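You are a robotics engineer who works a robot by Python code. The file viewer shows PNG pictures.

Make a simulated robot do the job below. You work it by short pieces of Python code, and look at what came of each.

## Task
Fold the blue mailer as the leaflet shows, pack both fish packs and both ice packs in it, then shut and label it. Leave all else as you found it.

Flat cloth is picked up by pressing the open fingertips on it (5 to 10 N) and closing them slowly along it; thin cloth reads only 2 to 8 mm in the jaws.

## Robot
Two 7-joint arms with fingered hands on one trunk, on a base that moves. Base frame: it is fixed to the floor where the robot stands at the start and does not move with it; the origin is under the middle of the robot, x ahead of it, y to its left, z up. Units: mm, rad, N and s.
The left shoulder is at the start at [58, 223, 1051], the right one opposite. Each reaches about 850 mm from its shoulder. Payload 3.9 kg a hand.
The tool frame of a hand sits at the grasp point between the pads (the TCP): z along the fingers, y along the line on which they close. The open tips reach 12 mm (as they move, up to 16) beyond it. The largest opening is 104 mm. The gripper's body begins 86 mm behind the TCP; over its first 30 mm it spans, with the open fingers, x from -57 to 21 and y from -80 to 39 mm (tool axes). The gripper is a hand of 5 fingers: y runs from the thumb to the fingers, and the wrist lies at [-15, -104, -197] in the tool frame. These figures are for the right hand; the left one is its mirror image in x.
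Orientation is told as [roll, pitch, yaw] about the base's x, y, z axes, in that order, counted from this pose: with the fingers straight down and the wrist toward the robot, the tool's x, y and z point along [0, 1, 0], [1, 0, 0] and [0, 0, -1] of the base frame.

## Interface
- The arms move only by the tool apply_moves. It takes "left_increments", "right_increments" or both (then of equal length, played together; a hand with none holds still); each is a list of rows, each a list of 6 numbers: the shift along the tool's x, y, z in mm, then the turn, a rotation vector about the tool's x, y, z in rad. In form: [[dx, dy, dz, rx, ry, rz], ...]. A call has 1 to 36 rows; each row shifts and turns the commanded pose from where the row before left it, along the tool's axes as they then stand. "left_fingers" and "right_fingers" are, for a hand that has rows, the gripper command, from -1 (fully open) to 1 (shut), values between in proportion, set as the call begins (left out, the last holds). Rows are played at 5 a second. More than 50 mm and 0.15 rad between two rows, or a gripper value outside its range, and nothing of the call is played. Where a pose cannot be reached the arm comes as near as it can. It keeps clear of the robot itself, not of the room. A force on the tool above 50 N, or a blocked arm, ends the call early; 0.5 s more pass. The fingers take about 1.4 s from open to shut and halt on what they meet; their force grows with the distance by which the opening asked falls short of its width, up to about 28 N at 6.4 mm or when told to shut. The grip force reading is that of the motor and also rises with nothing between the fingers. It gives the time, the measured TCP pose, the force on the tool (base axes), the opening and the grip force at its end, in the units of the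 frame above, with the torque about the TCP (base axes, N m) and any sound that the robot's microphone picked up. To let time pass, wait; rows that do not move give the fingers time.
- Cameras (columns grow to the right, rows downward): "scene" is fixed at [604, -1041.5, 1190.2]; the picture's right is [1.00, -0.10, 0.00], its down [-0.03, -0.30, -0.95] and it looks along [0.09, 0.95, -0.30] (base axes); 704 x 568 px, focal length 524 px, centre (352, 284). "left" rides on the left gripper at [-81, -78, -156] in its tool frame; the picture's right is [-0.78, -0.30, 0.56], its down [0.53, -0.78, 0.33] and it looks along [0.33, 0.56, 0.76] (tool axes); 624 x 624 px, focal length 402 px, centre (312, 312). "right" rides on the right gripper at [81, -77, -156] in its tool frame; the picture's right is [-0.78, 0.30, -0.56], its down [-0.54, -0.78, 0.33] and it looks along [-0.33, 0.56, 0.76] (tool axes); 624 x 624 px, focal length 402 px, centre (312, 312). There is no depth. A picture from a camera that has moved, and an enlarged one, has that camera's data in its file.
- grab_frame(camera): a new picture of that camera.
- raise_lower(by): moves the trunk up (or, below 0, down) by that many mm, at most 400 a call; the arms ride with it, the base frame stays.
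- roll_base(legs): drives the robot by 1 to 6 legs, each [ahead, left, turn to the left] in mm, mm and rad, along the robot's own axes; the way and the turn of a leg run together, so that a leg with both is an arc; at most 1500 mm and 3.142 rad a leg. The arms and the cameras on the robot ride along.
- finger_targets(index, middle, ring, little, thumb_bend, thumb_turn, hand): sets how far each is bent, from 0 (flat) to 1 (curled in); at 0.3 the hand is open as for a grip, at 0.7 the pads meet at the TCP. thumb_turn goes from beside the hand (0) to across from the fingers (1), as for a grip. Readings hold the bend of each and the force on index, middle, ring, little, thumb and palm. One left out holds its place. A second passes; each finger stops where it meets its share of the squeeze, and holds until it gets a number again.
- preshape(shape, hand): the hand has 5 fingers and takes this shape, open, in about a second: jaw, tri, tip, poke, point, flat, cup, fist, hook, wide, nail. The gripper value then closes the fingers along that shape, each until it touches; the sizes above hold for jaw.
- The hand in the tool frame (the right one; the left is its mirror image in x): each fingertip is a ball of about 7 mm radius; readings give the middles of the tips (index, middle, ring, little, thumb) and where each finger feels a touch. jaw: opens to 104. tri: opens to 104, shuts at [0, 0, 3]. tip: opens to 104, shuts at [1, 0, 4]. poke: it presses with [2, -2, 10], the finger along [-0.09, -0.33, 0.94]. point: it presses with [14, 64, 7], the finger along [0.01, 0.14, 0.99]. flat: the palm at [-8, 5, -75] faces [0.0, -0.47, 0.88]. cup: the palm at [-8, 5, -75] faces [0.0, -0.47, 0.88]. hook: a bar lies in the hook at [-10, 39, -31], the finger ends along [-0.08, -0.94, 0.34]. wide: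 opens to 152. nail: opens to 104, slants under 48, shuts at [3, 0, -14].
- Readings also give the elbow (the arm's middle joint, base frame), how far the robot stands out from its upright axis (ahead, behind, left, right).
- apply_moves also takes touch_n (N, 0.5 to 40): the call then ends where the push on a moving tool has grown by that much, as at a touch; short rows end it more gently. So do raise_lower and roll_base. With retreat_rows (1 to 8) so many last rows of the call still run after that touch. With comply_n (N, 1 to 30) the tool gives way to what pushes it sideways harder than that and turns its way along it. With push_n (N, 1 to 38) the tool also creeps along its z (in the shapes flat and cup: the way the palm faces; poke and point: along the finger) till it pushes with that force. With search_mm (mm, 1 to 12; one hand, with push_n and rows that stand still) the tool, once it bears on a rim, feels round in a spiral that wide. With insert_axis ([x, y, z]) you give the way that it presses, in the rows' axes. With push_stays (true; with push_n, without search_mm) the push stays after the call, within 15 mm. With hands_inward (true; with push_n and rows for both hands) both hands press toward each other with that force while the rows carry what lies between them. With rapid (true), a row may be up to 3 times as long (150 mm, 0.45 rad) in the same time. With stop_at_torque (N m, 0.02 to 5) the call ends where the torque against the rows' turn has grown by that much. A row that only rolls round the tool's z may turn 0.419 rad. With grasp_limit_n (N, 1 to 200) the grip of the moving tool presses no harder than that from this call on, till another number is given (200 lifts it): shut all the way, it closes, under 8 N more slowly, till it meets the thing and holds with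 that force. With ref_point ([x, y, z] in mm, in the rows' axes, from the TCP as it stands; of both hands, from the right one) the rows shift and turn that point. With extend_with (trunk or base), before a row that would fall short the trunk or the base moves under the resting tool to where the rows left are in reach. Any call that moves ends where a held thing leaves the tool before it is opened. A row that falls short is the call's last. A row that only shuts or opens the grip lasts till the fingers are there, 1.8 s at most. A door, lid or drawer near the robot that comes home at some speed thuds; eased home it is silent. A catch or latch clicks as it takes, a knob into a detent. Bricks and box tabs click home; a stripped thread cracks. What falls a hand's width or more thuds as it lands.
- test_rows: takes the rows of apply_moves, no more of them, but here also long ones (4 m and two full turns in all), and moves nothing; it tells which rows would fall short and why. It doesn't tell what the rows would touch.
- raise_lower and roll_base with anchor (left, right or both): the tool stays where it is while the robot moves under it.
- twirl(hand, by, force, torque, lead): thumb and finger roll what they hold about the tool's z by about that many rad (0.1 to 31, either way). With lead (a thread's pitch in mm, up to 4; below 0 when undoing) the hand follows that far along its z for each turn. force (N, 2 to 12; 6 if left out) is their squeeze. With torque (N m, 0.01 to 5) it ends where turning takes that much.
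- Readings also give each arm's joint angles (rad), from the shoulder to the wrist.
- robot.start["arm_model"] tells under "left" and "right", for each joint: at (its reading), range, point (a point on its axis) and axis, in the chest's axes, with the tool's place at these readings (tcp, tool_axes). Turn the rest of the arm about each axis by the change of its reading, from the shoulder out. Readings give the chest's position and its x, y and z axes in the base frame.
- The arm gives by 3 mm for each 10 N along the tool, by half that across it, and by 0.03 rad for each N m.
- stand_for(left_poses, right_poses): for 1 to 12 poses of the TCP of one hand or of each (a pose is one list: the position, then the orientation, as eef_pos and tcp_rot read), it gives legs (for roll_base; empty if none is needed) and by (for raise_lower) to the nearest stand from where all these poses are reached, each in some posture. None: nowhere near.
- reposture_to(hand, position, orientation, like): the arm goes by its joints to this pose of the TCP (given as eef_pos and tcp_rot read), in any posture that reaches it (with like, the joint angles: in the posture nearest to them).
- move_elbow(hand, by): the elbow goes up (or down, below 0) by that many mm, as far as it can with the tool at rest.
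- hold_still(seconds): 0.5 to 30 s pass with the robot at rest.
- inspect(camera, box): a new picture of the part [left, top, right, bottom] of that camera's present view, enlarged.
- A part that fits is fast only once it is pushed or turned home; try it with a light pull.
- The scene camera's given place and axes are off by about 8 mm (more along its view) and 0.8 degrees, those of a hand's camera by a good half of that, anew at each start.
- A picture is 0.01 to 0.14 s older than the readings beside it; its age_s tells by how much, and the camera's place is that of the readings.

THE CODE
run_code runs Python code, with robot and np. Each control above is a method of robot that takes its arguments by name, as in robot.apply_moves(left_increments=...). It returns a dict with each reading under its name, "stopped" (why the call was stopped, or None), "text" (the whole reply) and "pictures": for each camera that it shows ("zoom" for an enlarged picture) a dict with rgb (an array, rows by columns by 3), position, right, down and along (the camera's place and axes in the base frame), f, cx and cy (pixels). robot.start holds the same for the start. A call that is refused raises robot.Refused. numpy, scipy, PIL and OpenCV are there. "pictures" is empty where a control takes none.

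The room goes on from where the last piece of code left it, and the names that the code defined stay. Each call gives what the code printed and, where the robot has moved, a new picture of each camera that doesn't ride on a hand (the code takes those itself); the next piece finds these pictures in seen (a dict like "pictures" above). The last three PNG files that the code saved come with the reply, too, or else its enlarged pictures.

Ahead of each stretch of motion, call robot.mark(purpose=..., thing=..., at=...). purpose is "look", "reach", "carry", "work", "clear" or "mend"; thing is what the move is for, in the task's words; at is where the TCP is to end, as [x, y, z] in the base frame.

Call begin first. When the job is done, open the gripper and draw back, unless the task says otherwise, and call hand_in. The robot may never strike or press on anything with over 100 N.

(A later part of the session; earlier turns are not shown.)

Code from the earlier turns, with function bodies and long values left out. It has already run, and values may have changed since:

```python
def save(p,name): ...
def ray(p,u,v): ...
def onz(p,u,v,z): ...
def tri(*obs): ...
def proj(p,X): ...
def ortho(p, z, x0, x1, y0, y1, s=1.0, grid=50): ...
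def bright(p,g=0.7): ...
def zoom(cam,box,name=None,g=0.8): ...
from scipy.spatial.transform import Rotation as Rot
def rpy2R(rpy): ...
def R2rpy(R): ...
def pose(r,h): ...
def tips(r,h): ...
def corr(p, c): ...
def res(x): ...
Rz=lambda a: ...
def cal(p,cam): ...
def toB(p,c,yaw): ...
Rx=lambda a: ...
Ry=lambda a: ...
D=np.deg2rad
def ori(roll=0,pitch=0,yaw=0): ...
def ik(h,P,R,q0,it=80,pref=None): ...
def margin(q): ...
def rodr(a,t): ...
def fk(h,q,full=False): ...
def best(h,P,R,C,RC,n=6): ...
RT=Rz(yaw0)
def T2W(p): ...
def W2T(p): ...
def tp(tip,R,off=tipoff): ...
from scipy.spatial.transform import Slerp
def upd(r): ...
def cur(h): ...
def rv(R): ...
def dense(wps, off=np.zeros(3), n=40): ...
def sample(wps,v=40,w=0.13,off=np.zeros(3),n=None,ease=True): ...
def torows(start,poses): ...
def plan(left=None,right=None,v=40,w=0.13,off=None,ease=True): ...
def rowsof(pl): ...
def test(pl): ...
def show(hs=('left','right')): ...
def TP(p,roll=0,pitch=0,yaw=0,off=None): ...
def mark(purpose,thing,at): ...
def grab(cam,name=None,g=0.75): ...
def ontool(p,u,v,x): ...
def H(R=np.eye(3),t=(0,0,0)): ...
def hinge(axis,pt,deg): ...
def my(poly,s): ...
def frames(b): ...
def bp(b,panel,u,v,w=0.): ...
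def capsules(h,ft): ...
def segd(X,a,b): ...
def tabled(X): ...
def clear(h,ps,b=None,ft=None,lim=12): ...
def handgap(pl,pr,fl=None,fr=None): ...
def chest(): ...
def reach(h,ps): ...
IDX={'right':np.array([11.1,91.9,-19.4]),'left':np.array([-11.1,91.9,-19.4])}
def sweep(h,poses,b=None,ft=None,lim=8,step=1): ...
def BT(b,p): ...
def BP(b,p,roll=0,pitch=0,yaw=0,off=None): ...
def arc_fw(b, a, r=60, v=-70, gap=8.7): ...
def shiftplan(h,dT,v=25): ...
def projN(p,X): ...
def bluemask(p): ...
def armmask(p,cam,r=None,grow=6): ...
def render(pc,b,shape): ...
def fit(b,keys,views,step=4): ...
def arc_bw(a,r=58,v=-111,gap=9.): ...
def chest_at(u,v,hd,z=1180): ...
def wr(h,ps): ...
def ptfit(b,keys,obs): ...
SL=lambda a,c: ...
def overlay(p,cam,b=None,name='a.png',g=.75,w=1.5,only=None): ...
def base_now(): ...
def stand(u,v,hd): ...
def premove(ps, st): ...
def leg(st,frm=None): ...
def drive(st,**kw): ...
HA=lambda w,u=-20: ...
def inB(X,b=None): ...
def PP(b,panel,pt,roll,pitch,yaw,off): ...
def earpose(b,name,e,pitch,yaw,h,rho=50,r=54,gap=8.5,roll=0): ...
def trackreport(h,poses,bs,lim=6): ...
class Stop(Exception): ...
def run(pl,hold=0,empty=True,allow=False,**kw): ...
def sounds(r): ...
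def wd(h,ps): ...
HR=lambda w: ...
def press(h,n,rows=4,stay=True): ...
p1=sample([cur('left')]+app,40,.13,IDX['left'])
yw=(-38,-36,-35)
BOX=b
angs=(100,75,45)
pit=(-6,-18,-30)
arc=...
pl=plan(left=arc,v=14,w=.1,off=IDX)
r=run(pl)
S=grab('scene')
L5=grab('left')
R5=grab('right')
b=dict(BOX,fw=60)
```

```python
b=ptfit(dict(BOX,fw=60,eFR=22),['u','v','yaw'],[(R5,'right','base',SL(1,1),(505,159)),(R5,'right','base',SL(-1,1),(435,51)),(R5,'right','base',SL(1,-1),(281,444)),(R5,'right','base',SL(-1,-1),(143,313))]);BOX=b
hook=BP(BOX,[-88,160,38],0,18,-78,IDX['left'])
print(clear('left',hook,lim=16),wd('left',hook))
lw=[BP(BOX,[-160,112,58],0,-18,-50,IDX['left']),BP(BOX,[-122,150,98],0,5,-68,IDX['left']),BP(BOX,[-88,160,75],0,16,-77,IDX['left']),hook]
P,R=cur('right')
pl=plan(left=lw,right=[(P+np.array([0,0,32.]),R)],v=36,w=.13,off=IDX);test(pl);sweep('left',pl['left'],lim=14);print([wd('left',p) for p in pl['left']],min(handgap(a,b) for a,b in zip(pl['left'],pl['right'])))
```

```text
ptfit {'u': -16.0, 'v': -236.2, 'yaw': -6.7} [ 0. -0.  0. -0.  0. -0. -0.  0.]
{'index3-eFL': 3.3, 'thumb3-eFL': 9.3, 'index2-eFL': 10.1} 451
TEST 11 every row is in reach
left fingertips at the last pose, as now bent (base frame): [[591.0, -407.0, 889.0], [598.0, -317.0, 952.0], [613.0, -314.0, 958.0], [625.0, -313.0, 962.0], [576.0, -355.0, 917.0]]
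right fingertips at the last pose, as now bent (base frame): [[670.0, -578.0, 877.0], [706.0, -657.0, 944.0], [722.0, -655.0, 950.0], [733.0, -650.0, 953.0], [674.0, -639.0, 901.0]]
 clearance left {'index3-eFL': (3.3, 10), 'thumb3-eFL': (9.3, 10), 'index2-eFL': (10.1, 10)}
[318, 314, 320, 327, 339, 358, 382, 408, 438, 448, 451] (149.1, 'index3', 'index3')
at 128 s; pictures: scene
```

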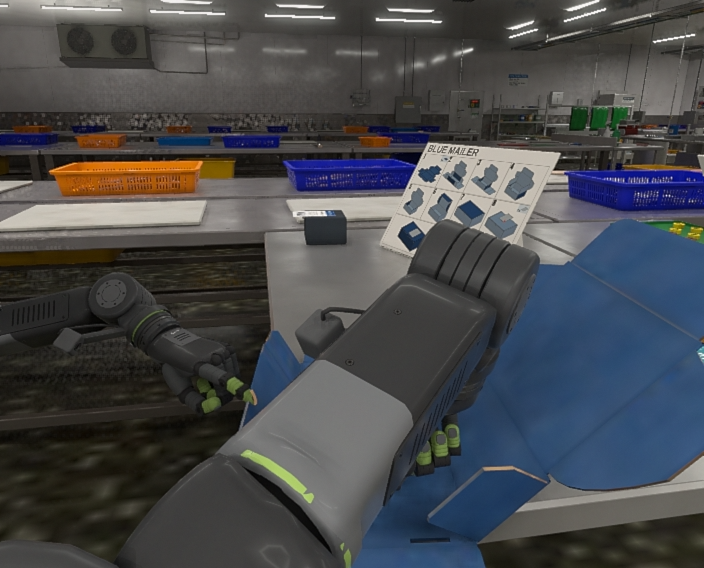

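```python
mark('mend','left front ear of the blue mailer',hook[0])
r=run(pl);show()
end=BP(BOX,[-153,143,38],0,18,-68,IDX['left'])
pl=plan(left=[end],v=14,w=.1,off=IDX);test(pl)
mark('mend','blue mailer',end[0]);r=run(pl);show();print(inB(tips(r,'right')[0]))
S=grab('scene');L5=grab('left');R5=grab('right')
b=fit(dict(BOX,u=-40,v=-243,yaw=5),['u','v','yaw'],[(S,'scene')],5)
overlay(S,'scene',b,'a.png');overlay(L5,'left',b,'b.png');overlay(R5,'right',b,'c.png')
```

```text
left T [-82.9  34.2  43.7] rpy [ -0.3  18.1 -84.5] F [-0.2 -0.2  0.2] w 45.9 ff [0.0, 0.0, 0.0, 0.0, 0.1, 0.0] q [ 0.82  0.76 -0.62  1.7   1.32 -1.74 -0.92]
right T [   4.6 -338.8   33.9] rpy [ 0.1 20.  97.3] F [ 0.5 -0.7  0.2] w 50.9 ff [0.0, 0.0, 0.0, 0.1, 0.1, 0.0] q [ 1.05  0.4  -0.91  1.43 -1.94  1.66  2.34]
t 131.1 stopped: None
TEST 8 every row is in reach
left fingertips at the last pose, as now bent (base frame): [[526.0, -422.0, 889.0], [517.0, -332.0, 952.0], [531.0, -327.0, 958.0], [543.0, -324.0, 962.0], [502.0, -373.0, 917.0]]
left T [-163.    21.3   43.2] rpy [  0.   17.9 -75.1] F [-0.1 -0.4  0.1] w 48.9 ff [0.4, 0.0, 0.0, 0.0, 0.0, 0.0] q [ 0.61  0.93 -0.54  2.05  1.35 -1.65 -0.6 ]
right T [   4.8 -338.7   33.5] rpy [ 0.1 20.  97.3] F [-0.8 -0.6  0.8] w 50.9 ff [0.0, 0.0, 0.0, 0.0, 0.1, 0.0] q [ 1.05  0.4  -0.91  1.43 -1.94  1.66  2.34]
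t 133.2 stopped: None
[-2.6 -6.7 23.8]
fit {'u': -30.7, 'v': -244.7, 'yaw': 4.6} 5049
at 133 s; pictures: scene, a.png, b.png, c.png
```

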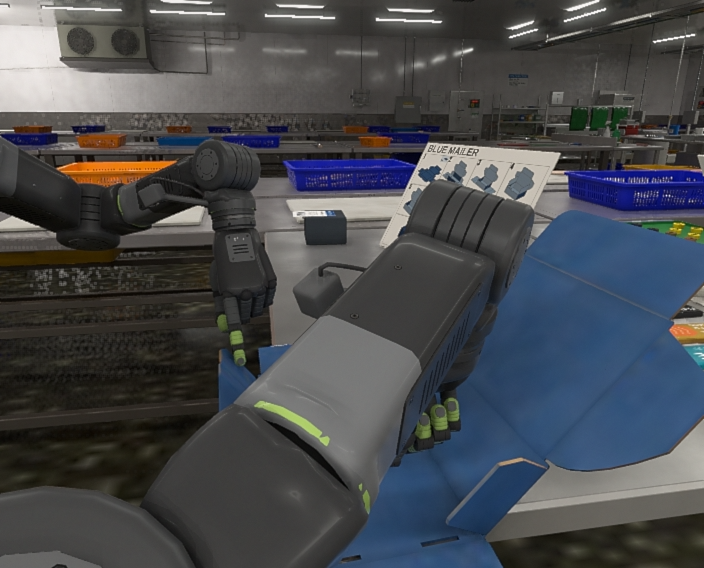

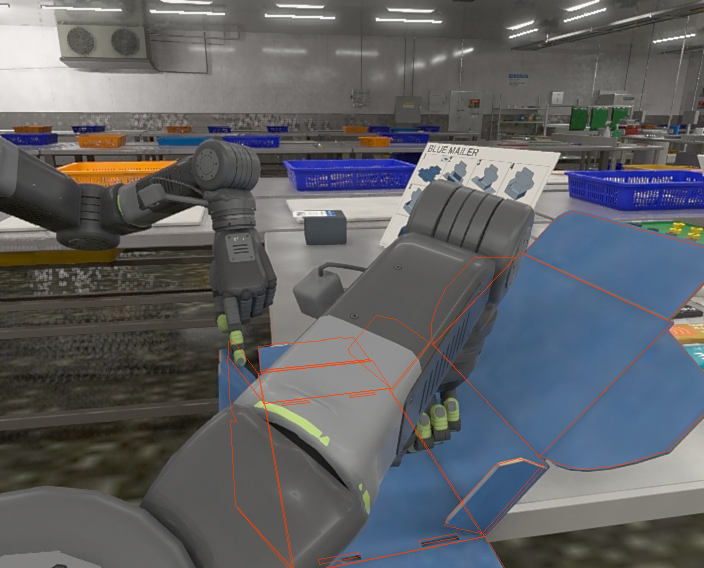

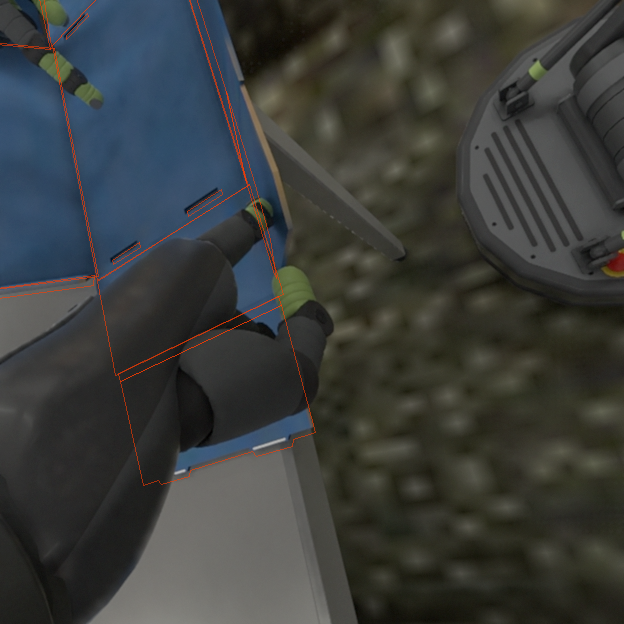

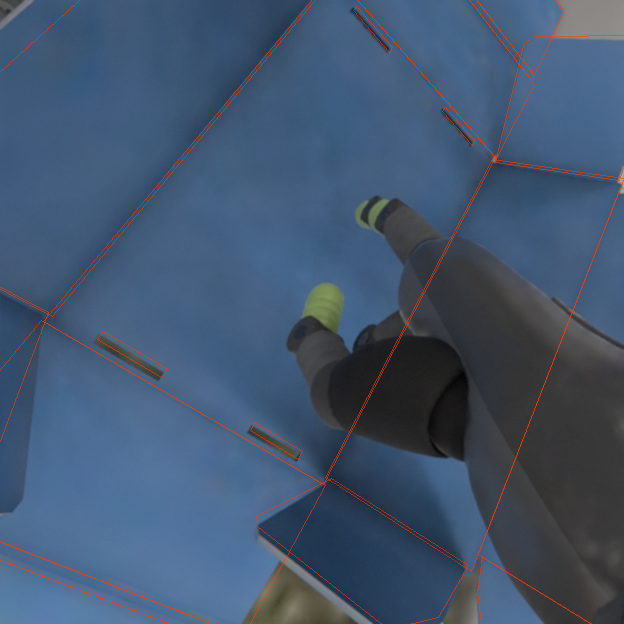

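```python
b=ptfit(b,['u','v','yaw'],[(R5,'right','base',SL(1,1),(457,127)),(R5,'right','base',SL(-1,1),(370,31)),(R5,'right','base',SL(1,-1),(274,444)),(R5,'right','base',SL(-1,-1),(129,359)),(L5,'left','base',SL(-1,1),(202,199)),(L5,'left','base',SL(1,1),(125,250))])
b=ptfit(b,['eFR','fw'],[(R5,'right','eFR',(-87,-199.5,1.5),(12,513)),(L5,'left','fw',(-160.5,124,0),(241,82))]);BOX=b
P,R=cur('left');HR=lambda w:BP(BOX,[2,-8,w],0,22,90,IDX['right'])
r=run(plan(left=[(P+RT@np.array([-7,0,0.]),R)],right=[HR(12)],v=8,off=IDX))
mark('reach','base panel of the blue mailer',HR(5)[0]);r=press('right',11);show();print(inB(tips(r,'right')[0]))
R5=grab('right');L5=grab('left');overlay(R5,'right',b,'a.png');overlay(L5,'left',b,'b.png')
```

```text
ptfit {'u': -31.6, 'v': -247.2, 'yaw': 4.7} [ 0.  1.  1. -0.  0.  1. -0.  0.  4.  1.  2.  1.]
ptfit {'eFR': 38.4, 'fw': 56.1} [ 0.  2. -0. -1.]
left T [-172.8   21.5   43.4] rpy [  0.   17.9 -75.2] F [0.3 0.4 0.8] w 48.7 ff [0.3, 0.0, 0.0, 0.0, 0.1, 0.1] q [ 0.59  0.95 -0.53  2.08  1.36 -1.64 -0.6 ]
right T [  -8.6 -351.    15. ] rpy [-0.1 20.4 95. ] F [-0.2 -1.3  8.4] w 50.8 ff [8.7, 0.0, 0.0, 0.0, 0.0, 0.0] q [ 1.    0.45 -0.91  1.49 -1.96  1.63  2.38]
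t 136.1 stopped: None
[ 3.1 -6.7  4.1]
at 136 s; pictures: scene, a.png, b.png
```

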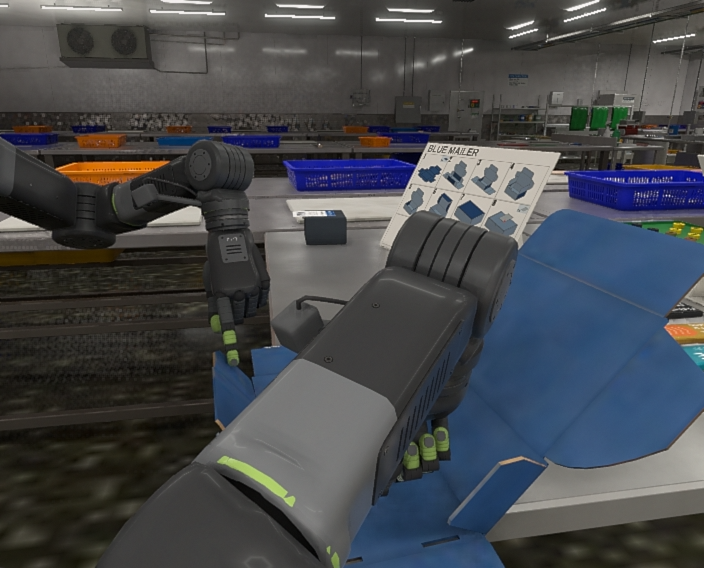

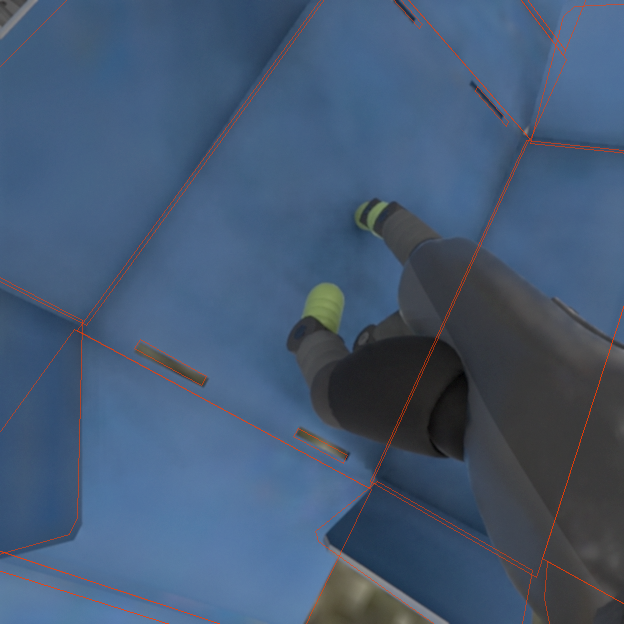

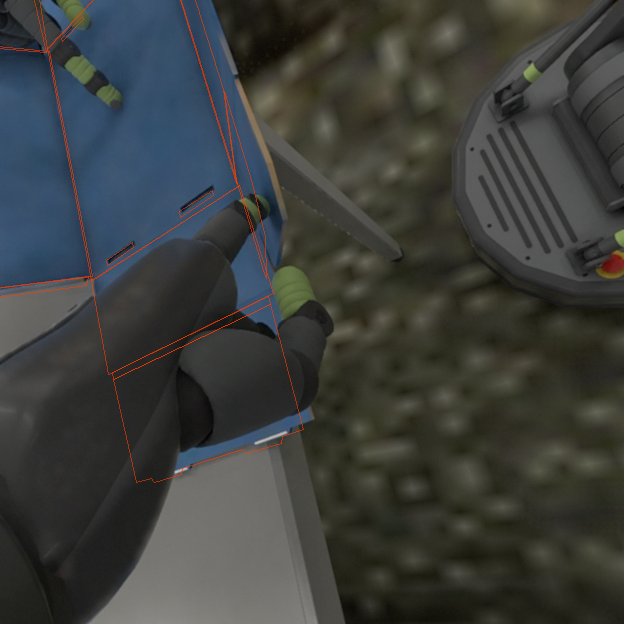

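```python
b=ptfit(b,['u','v','yaw'],[(R5,'right','base',SL(1,1),(487,100)),(R5,'right','base',SL(1,-1),(322,445)),(R5,'right','base',SL(-1,-1),(171,364)),(L5,'left','base',SL(-1,1),(197,198)),(L5,'left','base',SL(1,1),(121,250)),(L5,'left','iL',(-73.7,294.5,1.5),(313,418))]);BOX=b
print('left wall front edge',[W2T(bp(BOX,n,-75,v)).round(0) for n,v in (('oL',200),('iL',250),('iL',290))])
es=(-22,15,45,75,106);pit=(-20,-22,-20,-18,-16);yw=(-58,-62,-70,-78,-82)
arc=[earpose(BOX,'eFL',e,p,y,'left',r=r_,rho=50) for e,p,y,r_ in zip(es,pit,yw,(52,50,46,43,42))]
for ps,e in zip(arc,es): print(inB(ps[0]+ps[1]@IDX['left']),clear('left',ps,dict(BOX,eFL=max(e,0)),lim=8),handgap(ps,cur('right')),wd('left',ps))
app=[BP(BOX,[-98,168,84],0,12,-74,IDX['left']),BP(BOX,[-145,175,80],0,-6,-64,IDX['left']),arc[0]]
p1=sample([cur('left')]+app,30,.13,IDX['left']);p2=sample(arc,14,.1,IDX['left'])
back=BP(BOX,[-72,205,72],0,-16,-76,IDX['left']);p3=sample([arc[-1],back],22,.1,IDX['left'])
test({'left':p1+p2+p3});sweep('left',p1,lim=12)
```

```text
ptfit {'u': -34.1, 'v': -248.2, 'yaw': 5.8} [ 1.  2. -0.  2. -1.  2.  4.  1.  3.  2.  2.  5.]
left wall front edge [array([-129.,  -57.,   -2.]), array([-134.,   -7.,   -2.]), array([-138.,   33.,   -2.])]
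[-131.1  167.2   26.6] {} (206.5, 'index3', 'index3') 322
[-104.   174.5   42.4] {'index3-eFL': -2.4, 'index2-eFL': -0.3} (199.8, 'index3', 'index3') 352
[-81.3 165.4  52.8] {'index3-eFL': -2.4, 'index2-eFL': 4.4} (182.7, 'index3', 'index2') 384
[-65.7 145.2  59.7] {'index3-eFL': -2.0} (159.6, 'index3', 'index2') 413
[-61.6 118.4  61.3] {'index3-eFL': -1.0} (135.1, 'index3', 'index2') 419
TEST 26 every row is in reach
left fingertips at the last pose, as now bent (base frame): [[550.0, -397.0, 928.0], [524.0, -288.0, 927.0], [536.0, -278.0, 932.0], [547.0, -272.0, 936.0], [518.0, -343.0, 916.0]]
 clearance left {'index3-eFL': (4.8, 0)}
at 136 s; pictures: scene
```

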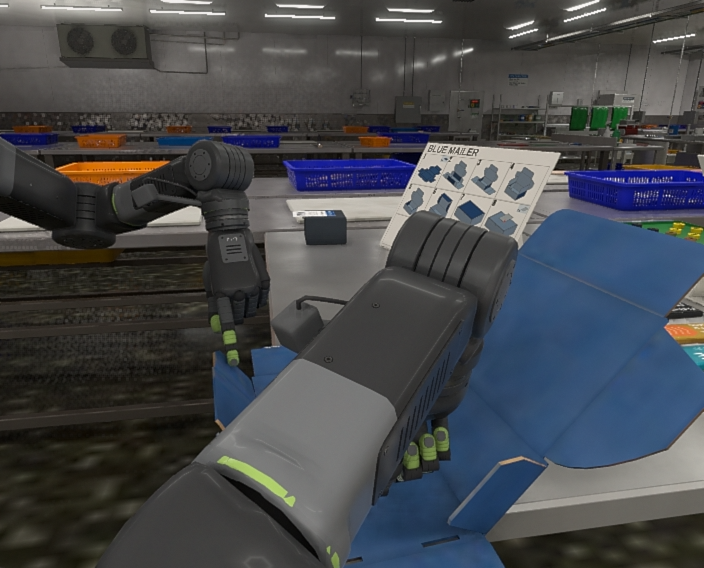

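```python
arc=[earpose(BOX,'eFL',e,p,y,'left',r=r_,rho=50) for e,p,y,r_ in zip((-22,15,45,75,110),pit,yw,(52,48,43,40,39))]
mark('reach','left front ear of the blue mailer',arc[0][0]);r=run({'left':p1})
mark('work','left front ear of the blue mailer',arc[-1][0]);r=run({'left':sample([cur('left')]+arc[1:],14,.1,IDX['left'])+sample([arc[-1],back],22,.1,IDX['left'])});show();print(inB(tips(r,'right')[0]))
S=grab('scene');L5=grab('left');R5=grab('right');b=dict(BOX,eFL=54)
overlay(S,'scene',b,'a.png');overlay(L5,'left',b,'b.png');overlay(R5,'right',b,'c.png')
```

```text
left T [-143.    33.1   22. ] rpy [  0.1 -16.1 -70.1] F [-0.2  0.1  0.2] w 46.6 ff [0.0, 0.1, 0.1, 0.0, 0.0, 0.2] q [ 0.17  1.   -0.17  1.83  1.82 -1.22 -1.09]
right T [  -8.3 -347.7    9.4] rpy [-0.1 19.7 95. ] F [-0.4  2.5 11.5] w 56.1 ff [11.7, 0.1, 0.0, 0.0, 0.0, 0.0] q [ 0.99  0.45 -0.91  1.49 -1.96  1.62  2.37]
t 143.3 stopped: None
[4.7 4.  4.4]
at 143 s; pictures: scene, a.png, b.png, c.png
```

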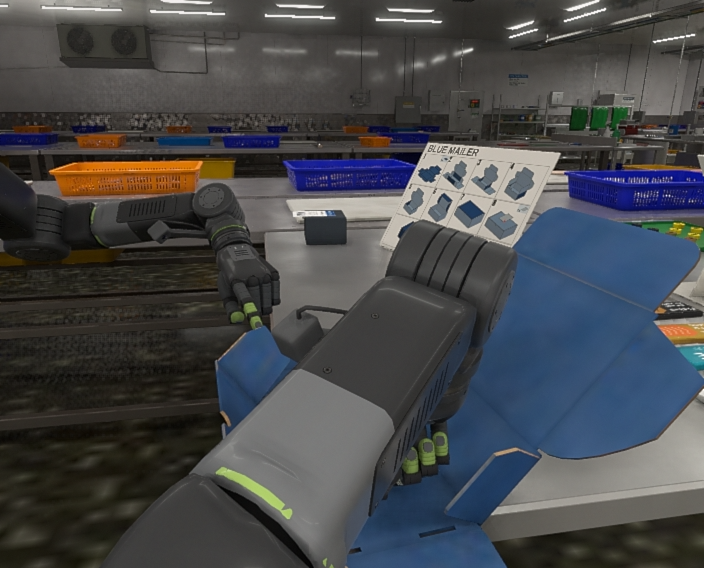

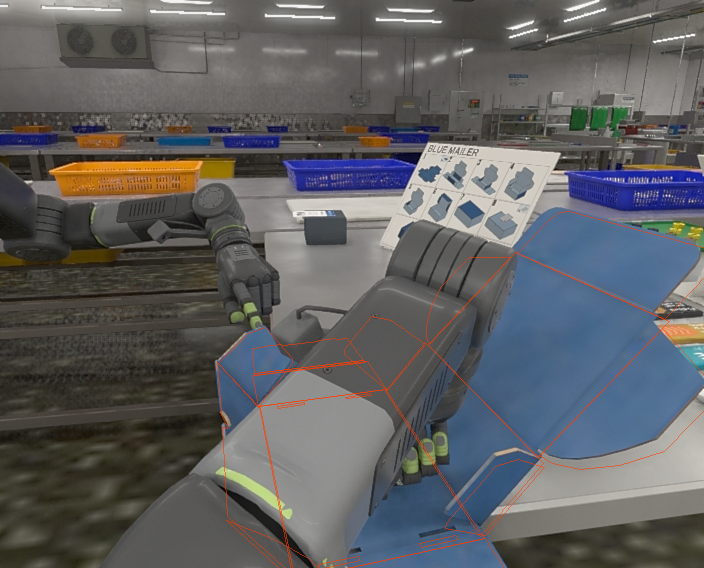

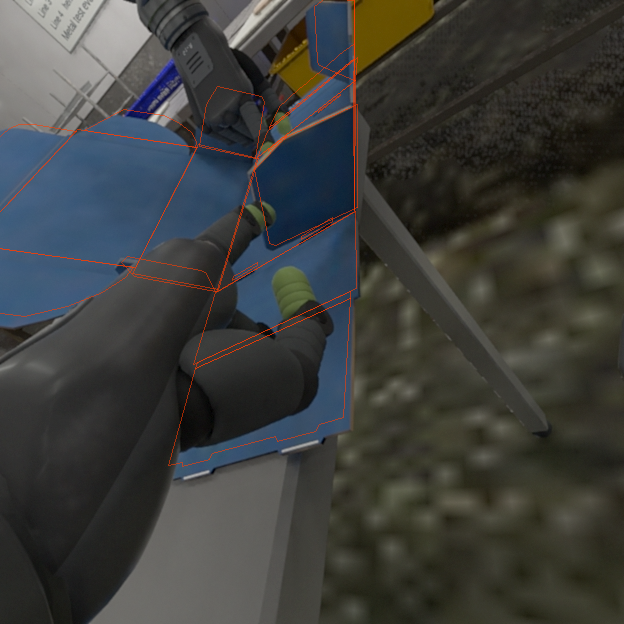

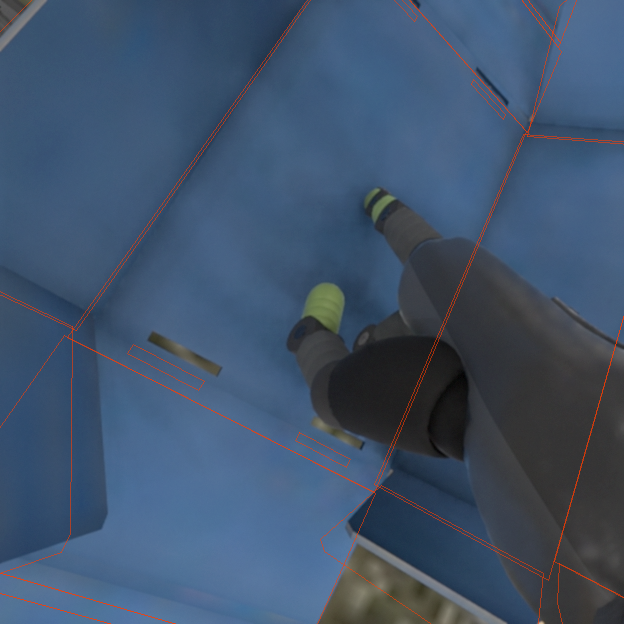

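```python
b=ptfit(b,['u','v','yaw','fw'],[(R5,'right','base',SL(1,1),(492,87)),(R5,'right','base',SL(-1,-1),(185,354)),(R5,'right','base',(58.6,-120.6,1.5),(363,445)),(L5,'left','iL',(-73.7,294.5,1.5),(351,430)),(R5,'right','eFR',(-87,-199.5,1.5),(104,526))]);
b=fit(b,['bw','lid'],[(S,'scene')]);BOX=b
angs=(40,58,76);
for yw in (-72,-80):
  arc=[BP(BOX,arc_bw(a,r=58,v=106,gap=9),0,p,yw,IDX['left']) for a,p in zip(angs,(-14,-16,-16))]
  for ps,a in zip(arc,angs): print(yw,inB(ps[0]+ps[1]@IDX['left']),clear('left',ps,dict(BOX,bw=max(a,BOX['bw'])),lim=9),wd('left',ps))
```

```text
ptfit {'u': -34.5, 'v': -238.6, 'yaw': 6.9, 'fw': 63.0} [ 1.  0.  0. -1. -1.  1.  1.  1.  0.  0.]
fit {'bw': 52.0, 'lid': -5.5} 4144
-72 [130.2 106.   28.7] {'index2-eBL': -2.7, 'index2-bw': -2.6, 'index1-eBL': 0.5, 'index1-bw': 2.5, 'index3-bw': 3.6, 'index3-eBL': 4.9, 'index1-dL': 7.4, 'index2-dL': 8.8} 559
-72 [118.4 106.   42.7] {'index2-eBL': -8.6, 'index2-bw': -8.2, 'index3-bw': -6.5, 'index1-eBL': -3.7, 'index3-eBL': -2.7, 'index2-lid': 6.5, 'index1-bw': 6.8, 'index2-dL': 7.5, 'index1-dL': 7.6, 'index3-lid': 8.1} 545
-72 [102.8 106.   52.4] {'index2-eBL': -8.6, 'index2-bw': -8.2, 'index3-bw': -4.5, 'index3-eBL': -1.8, 'index1-eBL': -1.0, 'index1-dL': 0.7, 'index2-dL': 1.7, 'index2-lid': 3.9, 'index1-bw': 4.1, 'index3-lid': 6.3, 'index3-dL': 8.2} 528
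-80 [130.2 106.   28.7] {'index2-bw': -0.4, 'index2-eBL': -0.4, 'index1-eBL': 2.9, 'index1-bw': 3.6, 'index3-bw': 5.0, 'index1-dL': 5.4, 'index3-eBL': 6.0, 'index2-dL': 6.9} 590
-80 [118.4 106.   42.7] {'index2-eBL': -8.7, 'index2-bw': -8.4, 'index3-bw': -5.4, 'index3-eBL': -2.5, 'index1-eBL': -1.1, 'index1-dL': 4.1, 'index2-dL': 4.7, 'index1-bw': 5.5, 'index2-lid': 5.5, 'index3-lid': 7.4} 577
-80 [102.8 106.   52.4] {'index2-bw': -5.9, 'index2-eBL': -5.9, 'index3-bw': -3.2, 'index1-dL': -1.2, 'index3-eBL': -1.1, 'index2-dL': 0.3, 'index1-eBL': 2.0, 'index1-bw': 4.2, 'index2-lid': 4.2, 'index3-lid': 6.4, 'index3-dL': 8.2} 560
at 143 s; pictures: none, as the robot has not moved
```

```python
arc=[BP(BOX,arc_bw(a,r=58,v=106,gap=10),0,p,-84,IDX['left']) for a,p in zip((40,56,72),(-15,-17,-17))]
app=[BP(BOX,[30,215,72],0,-14,-72,IDX['left']),BP(BOX,[122,190,42],0,-14,-76,IDX['left']),BP(BOX,[133,150,30],0,-15,-82,IDX['left']),arc[0]]
p1=sample([cur('left')]+app,36,.13,IDX['left']);p2=sample(arc,11,.1,IDX['left'])
out=[BP(BOX,[126,122,36],0,-16,-84,IDX['left']),BP(BOX,[118,195,46],0,-16,-74,IDX['left']),BP(BOX,[0,250,75],0,-22,-55,IDX['left']),BP(BOX,[-110,268,62],0,-38,-38,IDX['left']),BP(BOX,[-112,262,-8],0,-46,-30,IDX['left'])]
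und=BP(BOX,[-56,243,-18],0,-47,-28,IDX['left'])
print('under',W2T(und[0]+und[1]@IDX['left']).round(1),clear('left',und,lim=14),wd('left',und))
p3=sample(arc[-1:]+out[:1],14,.1,IDX['left'])+sample(out+[und],38,.13,IDX['left'])
sweep('left',p1,lim=12);sweep('left',p3[2:],dict(BOX,bw=60),lim=12);print([wd('left',p) for p in p1+p2+p3],len(p1),len(p2),len(p3))
test({'left':p1+p2+p3})
```

```text
under [-119.3   -4.1  -18. ] {'index2-iL': 4.6, 'index3-iL': 5.9, 'index3-table': 7.8, 'index1-iL': 9.8} 431
 clearance left {'index2-bw': (2.0, 9), 'index2-eBL': (2.0, 9), 'index1-bw': (5.0, 9), 'index1-eBL': (5.0, 9), 'index1-dL': (5.8, 9), 'index3-bw': (6.7, 9), 'index2-dL': (7.3, 9), 'index3-eBL': (7.5, 9), 'middle1-table': (7.7, 9), 'ring1-table': (7.8, 9), 'middle2-table': (9.2, 9), 'ring2-table': (9.3, 9), 'index2-lid': (11.8, 9)}
 clearance left {'index2-eBL': (4.5, 0), 'index2-bw': (4.6, 0), 'index2-iL': (4.6, 16), 'index3-bw': (5.3, 0), 'index3-eBL': (5.3, 0), 'index3-iL': (5.9, 16), 'index3-table': (7.8, 16), 'index1-dL': (9.2, 0), 'index1-iL': (9.8, 16), 'index2-dL': (10.7, 0)}
[428, 453, 477, 503, 533, 563, 593, 608, 610, 608, 605, 597, 587, 582, 586, 594, 601, 605, 602, 590, 560, 522, 485, 449, 413, 384, 362, 349, 359, 387, 414, 426, 431] 10 4 19
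TEST 33 every row is in reach
left fingertips at the last pose, as now bent (base frame): [[550.0, -349.0, 834.0], [466.0, -301.0, 781.0], [465.0, -285.0, 784.0], [466.0, -272.0, 787.0], [503.0, -341.0, 797.0]]
at 143 s; pictures: scene
```

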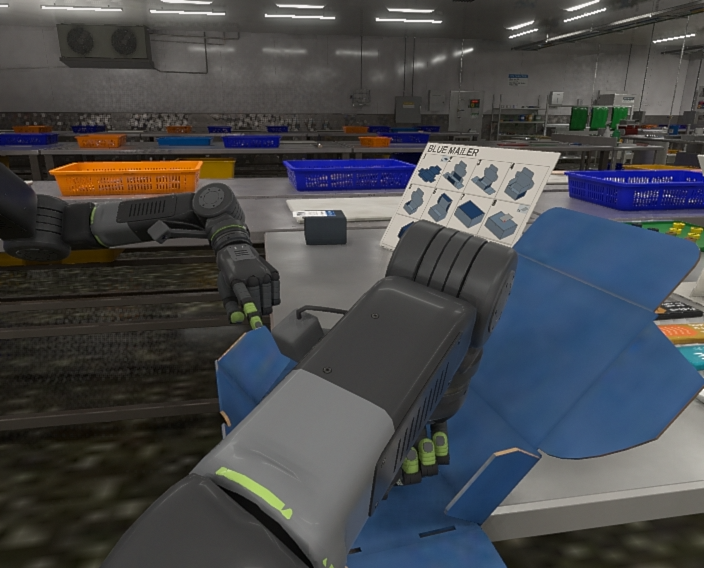

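```python
mark('mend','back wall of the blue mailer',arc[-1][0]);r=run({'left':p1+p2});show()
mark('reach','left side wall of the blue mailer',und[0]);r=run({'left':p3});show();print(inB(tips(r,'left')[0]),inB(tips(r,'right')[0]))
S=grab('scene');L5=grab('left');R5=grab('right')
b=fit(dict(BOX,bw=60,lid=-3),['bw','lid'],[(S,'scene')])
overlay(S,'scene',b,'a.png');overlay(L5,'left',b,'b.png');overlay(R5,'right',b,'c.png')
```

```text
left T [ 50.3 -35.2  -3.5] rpy [ -0.2 -16.8 -77. ] F [ 0.9 -0.3  0.9] w 45.6 ff [0.3, 0.0, 0.0, 0.0, 0.0, 0.0] q [ 0.91  0.46 -0.54  0.94  1.61 -1.42 -1.36]
right T [  -8.6 -347.4    9.7] rpy [-0.1 19.6 95.2] F [-0.8  2.5 10.9] w 55.6 ff [11.4, 0.0, 0.0, 0.1, 0.0, 0.1] q [ 0.99  0.45 -0.91  1.49 -1.96  1.62  2.37]
t 146.7 stopped: None
left T [-160.3   22.1 -104.6] rpy [ -0.1 -47.2 -21.2] F [ 0.7 -0.2 -0.5] w 46.5 ff [0.1, 0.0, 0.0, 0.0, 0.0, 0.0] q [-0.43  0.23  0.25  1.76  2.   -0.66 -1.79]
right T [ -10.3 -348.6    8.7] rpy [-0.2 19.3 94.5] F [ 1.7  2.8 10.5] w 55.0 ff [11.5, 0.1, 0.0, 0.0, 0.1, 0.1] q [ 0.98  0.45 -0.91  1.49 -1.96  1.61  2.38]
t 152.0 stopped: None
[-57.  241.3 -17.6] [ 1.9 -8.1  3.1]
fit {'bw': 65.3, 'lid': -5.2} 4165
at 152 s; pictures: scene, a.png, b.png, c.png
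```

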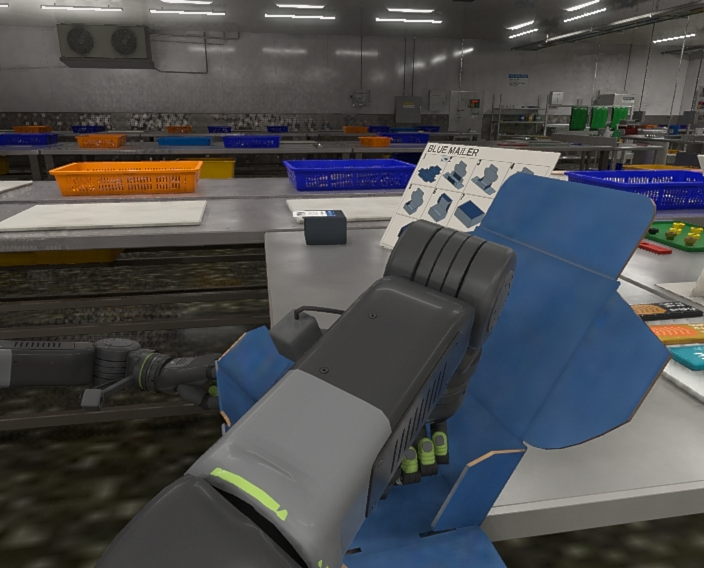

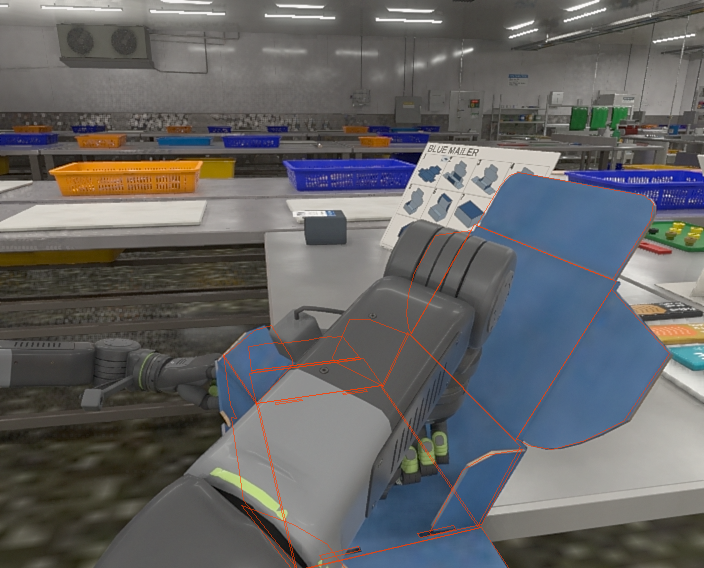

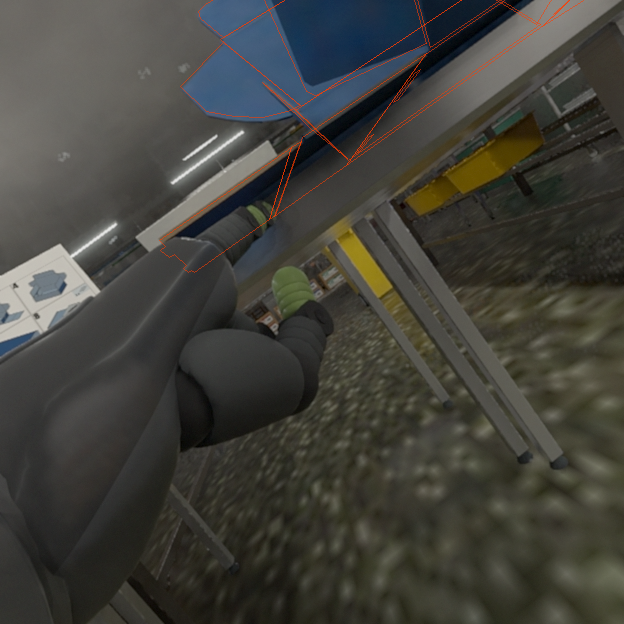

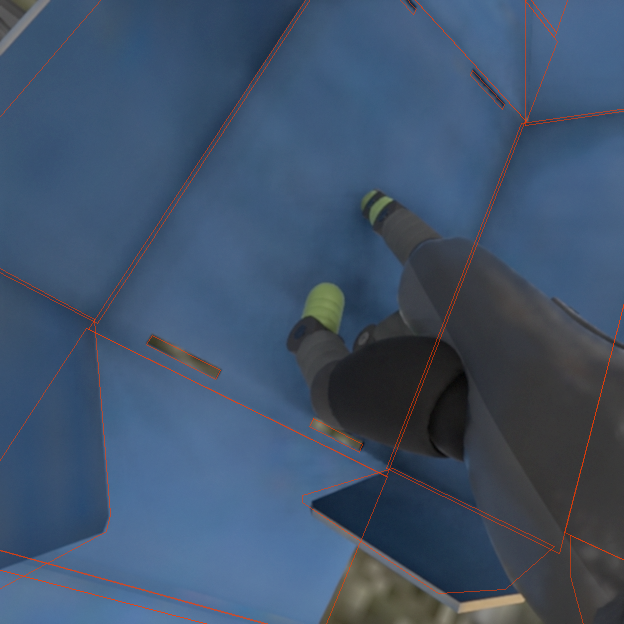

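```python
BOX=dict(b,eBL=60,eFL=54)
def sidept(s,a,rad,u,gap=9.):
    a=D(a);return np.array([u,s*(127.5+rad*np.cos(a)+gap*np.sin(a)),-1.7+rad*np.sin(a)-gap*np.cos(a)])
angs=(0,10,25,42,60);us=(-56,-55,-46,-32,-20);pit=(-47,-48,-48,-47,-44);yw=(-28,-28,-34,-48,-62)
arc=[BP(BOX,sidept(1,a,116,u),0,p,y,IDX['left']) for a,u,p,y in zip(angs,us,pit,yw)]
for ps,a in zip(arc,angs): print(inB(ps[0]+ps[1]@IDX['left']),clear('left',ps,dict(BOX,oL=a),lim=12),wd('left',ps))
pl=plan(left=arc,v=14,w=.1,off=IDX);test(pl)
mark('work','left side wall of the blue mailer',arc[-1][0]);r=run(pl);show();print(inB(tips(r,'left')[0]),inB(tips(r,'right')[0]),r.get('left_touch'))
S=grab('scene');L5=grab('left');R5=grab('right');b=dict(BOX,oL=58)
overlay(S,'scene',b,'a.png');overlay(L5,'left',b,'b.png');overlay(R5,'right',b,'c.png')
```

```text
[-56.  243.5 -10.7] {'index2-iL': -2.9, 'index3-iL': -1.6, 'index1-iL': 5.9, 'index3-table': 7.7} 426
[-55.  243.3   9.6] {'index2-iL': -0.8, 'index3-iL': 0.2, 'index1-iL': 7.1, 'index3-table': 11.3} 413
[-46.  236.4  39.2] {'index3-iL': 0.8, 'index2-iL': 2.2, 'index1-iL': 6.7} 405
[-32.  219.7  69.2] {'index3-iL': 0.7, 'index2-iL': 6.3, 'ring1-table': 11.0} 423
[-20.  193.3  94.3] {'index3-iL': 0.4, 'index2-iL': 10.6} 446
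TEST 11 every row is in reach
left fingertips at the last pose, as now bent (base frame): [[598.0, -389.0, 947.0], [554.0, -300.0, 899.0], [562.0, -286.0, 902.0], [569.0, -277.0, 905.0], [562.0, -354.0, 912.0]]
left T [-98.    1.5  10.3] rpy [ -0.1 -44.1 -54.9] F [-0.7  0.6 -0.5] w 50.7 ff [1.0, 0.1, 0.0, 0.0, 0.0, 0.0] q [-0.01  0.69  0.01  1.7   2.03 -1.   -1.39]
right T [  -9.6 -352.3    7.5] rpy [-0.1 20.4 94.8] F [ 0.9 -3.6  7.6] w 59.3 ff [8.5, 0.0, 0.0, 0.0, 0.0, 0.1] q [ 0.98  0.45 -0.91  1.49 -1.96  1.62  2.38]
t 155.5 stopped: None
[-14.2 197.8 101.5] [ 3.3 -6.   4.2] [[-9.9, 109.0, -32.1], None, None, None, None]
at 156 s; pictures: scene, a.png, b.png, c.png
```

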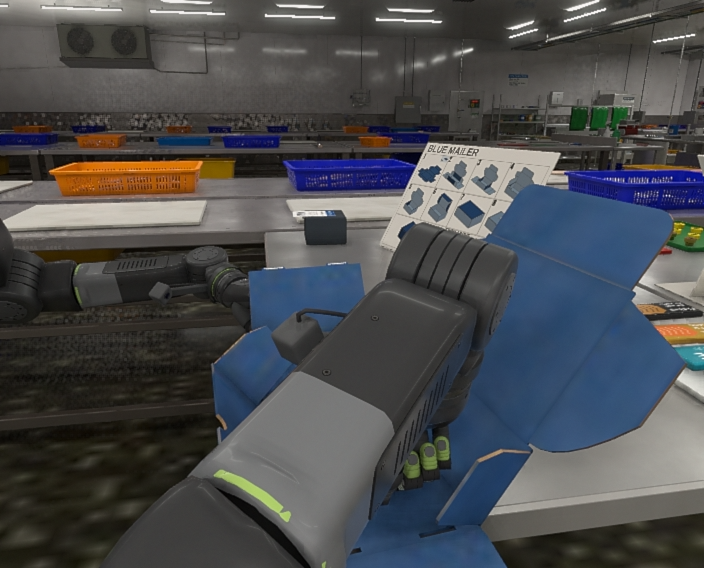

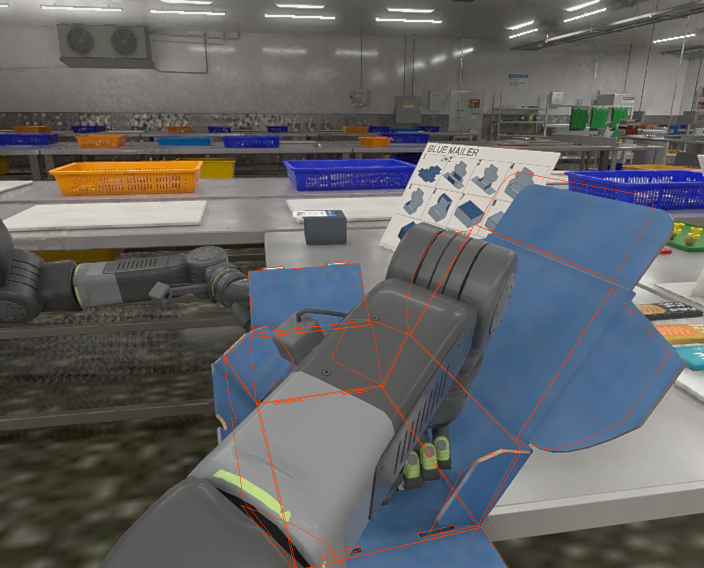

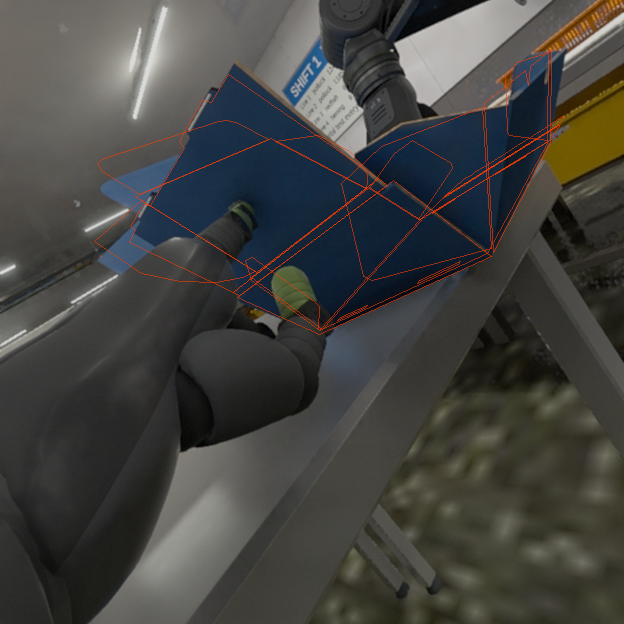

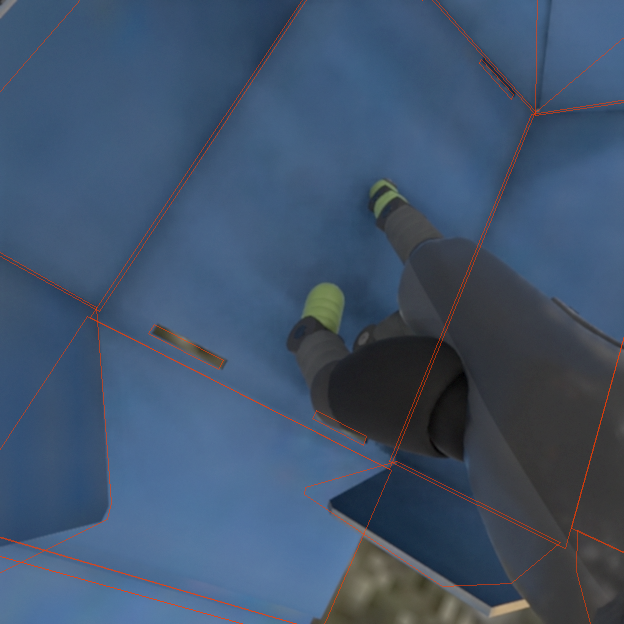

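```python
BOX=fit(dict(b,bw=59,fw=56),['bw','fw'],[(S,'scene')])
arc=[BP(BOX,sidept(1,a,rad,u,gap=7),0,p,y,IDX['left']) for a,rad,u,p,y in ((75,112,-14,-42,-72),(88,110,-12,-42,-82))]
pl=plan(left=arc,v=12,w=.1,off=IDX);test(pl)
mark('work','left side wall of the blue mailer',arc[-1][0]);r=run(pl);show();print(inB(tips(r,'left')[0]),inB(tips(r,'right')[0]),r.get('left_touch'))
S=grab('scene');L5=grab('left');R5=grab('right');b=dict(BOX,oL=86,eFL=86,eBL=86)
overlay(S,'scene',b,'a.png');overlay(L5,'left',b,'b.png');overlay(R5,'right',b,'c.png')
```

```text
fit {'bw': 60.2, 'fw': 61.3} 4255
TEST 7 every row is in reach
left fingertips at the last pose, as now bent (base frame): [[625.0, -440.0, 968.0], [605.0, -343.0, 915.0], [618.0, -333.0, 918.0], [628.0, -326.0, 921.0], [594.0, -397.0, 927.0]]
left T [-65.3 -46.8  23.8] rpy [  0.1 -42.3 -75.1] F [-0.5  1.5  0.7] w 43.8 ff [1.4, 0.0, 0.0, 0.0, 0.0, 0.0] q [ 0.39  0.64 -0.26  1.44  2.03 -1.3  -1.41]
right T [  -8.8 -347.2    9.8] rpy [-0.1 19.7 94.9] F [ 0.1  1.5 10.6] w 55.4 ff [10.9, 0.0, 0.0, 0.1, 0.1, 0.1] q [ 0.98  0.45 -0.91  1.49 -1.96  1.62  2.37]
t 157.6 stopped: None
[-18.1 136.4 102.8] [ 4.4 -5.3  5. ] [[-24.1, 100.4, -19.1], None, None, None, None]
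at 158 s; pictures: scene, a.png, b.png, c.png
```

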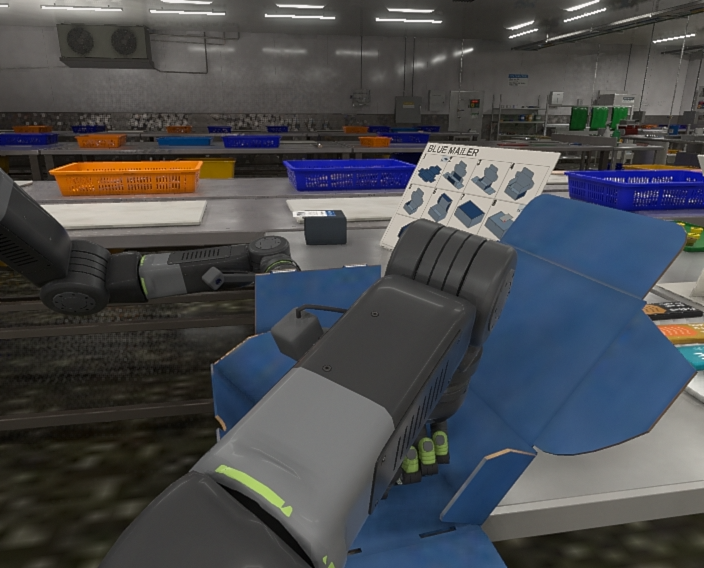

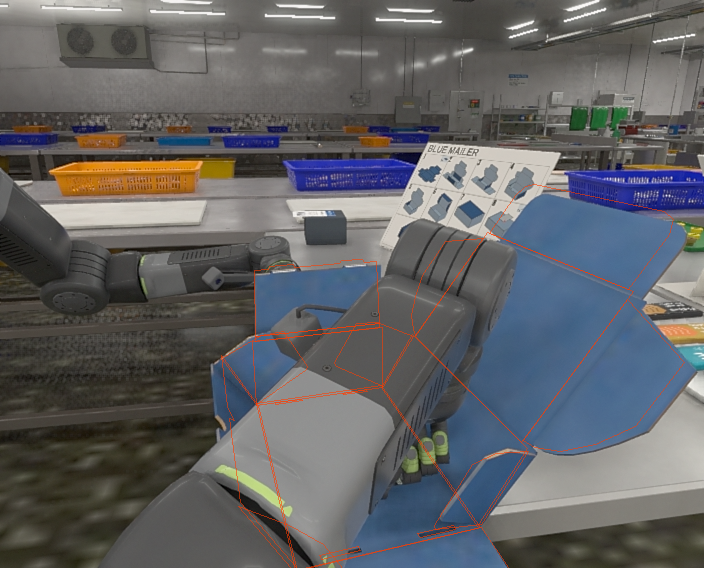

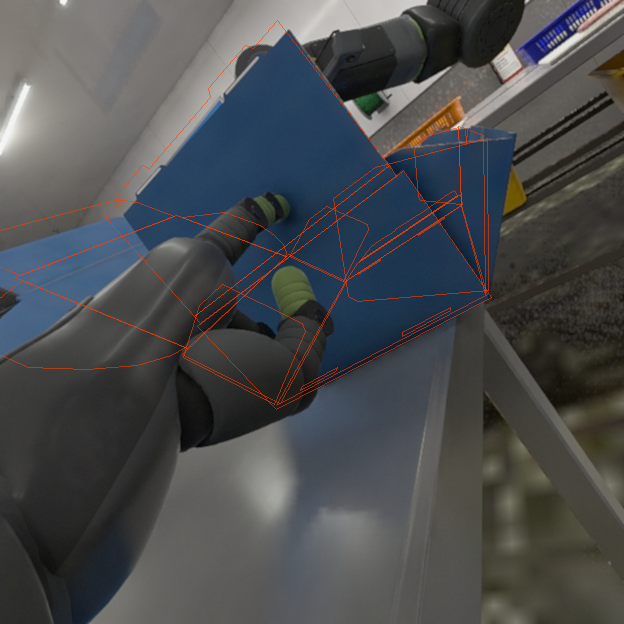

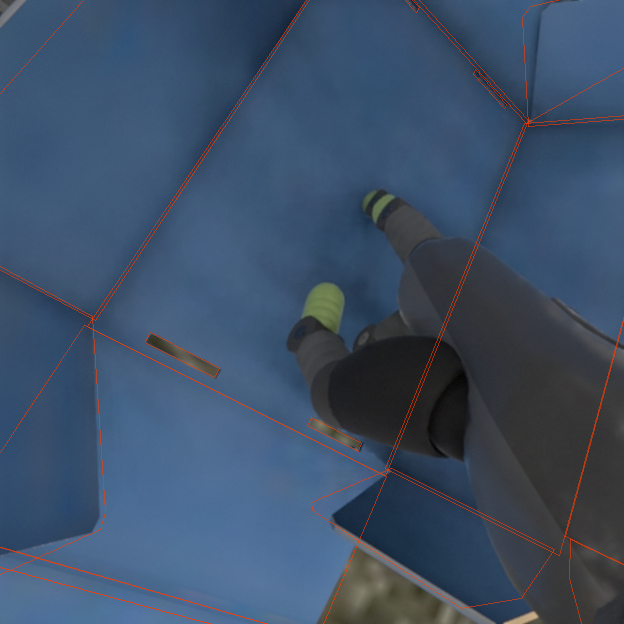

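```python
BOX=dict(BOX,oL=89,iL=3,eFL=88,eBL=88,fw=56,bw=56)
M60={'left':np.array([10.5,37,8.]),'right':np.array([-11,37,8.])}
tgt=BP(BOX,[2,139.5,120],0,-45,-90,M60['left'])
P,R=cur('left');print(RT.T@(tgt[0]-P))
fr=[0.04,0.12,0.24,0.42,0.62,0.82,0.95,1];sl=Slerp([0,1],Rot.from_matrix([R,tgt[1]]))
pl={'left':[(P+(tgt[0]-P)*np.array([f**1.5,f**1.5,f]),sl(f).as_matrix()) for f in fr]};test(pl)
mark('reach','left inner wall of the blue mailer',tgt[0]);r=run(pl,left_fingers=-0.15);show();print(r['left_shape'],r['left_fingertips'],[inB(t) for t in tips(r,'left')],r.get('left_touch'))
S=grab('scene');L5=grab('left');R5=grab('right');b=BOX
overlay(S,'scene',b,'a.png');overlay(L5,'left',b,'b.png')
```

```text
[  1.7309205  -22.75488537  75.69390335]
TEST 8 every row is in reach
left fingertips at the last pose, as now bent (base frame): [[605.0, -464.0, 1034.0], [615.0, -364.0, 989.0], [628.0, -356.0, 992.0], [640.0, -351.0, 994.0], [596.0, -415.0, 1003.0]]
left T [-60.6 -70.1  99.4] rpy [  0.  -44.5 -83.3] F [0.3 1.1 0.2] w 61.1 ff [0.1, 0.7, 0.1, 0.1, 0.0, 0.0] q [ 0.55  0.62 -0.29  1.48  2.08 -1.41 -1.28]
right T [  -7.2 -349.8    8. ] rpy [-0.1 20.1 94.8] F [ 1.8 -0.1 11.7] w 57.6 ff [12.1, 0.0, 0.0, 0.0, 0.0, 0.0] q [ 0.98  0.45 -0.91  1.49 -1.96  1.61  2.38]
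t 160.0 stopped: None
jaw [[-6.3, 36.7, 3.8], [11.1, 37.9, 2.8], [27.1, 37.5, -0.5], [41.1, 39.4, -11.8], [-0.1, -38.0, 2.9]] [array([-12.1, 141.6, 122.4]), array([  5.3, 141.4, 123.9]), array([ 21.3, 143.9, 126. ]), array([ 35.4, 150.4, 135.4]), array([ -5.7, 195.5,  70.7])] [None, [11.4, 56.0, -3.3], None, None, None]
at 160 s; pictures: scene, a.png, b.png
```

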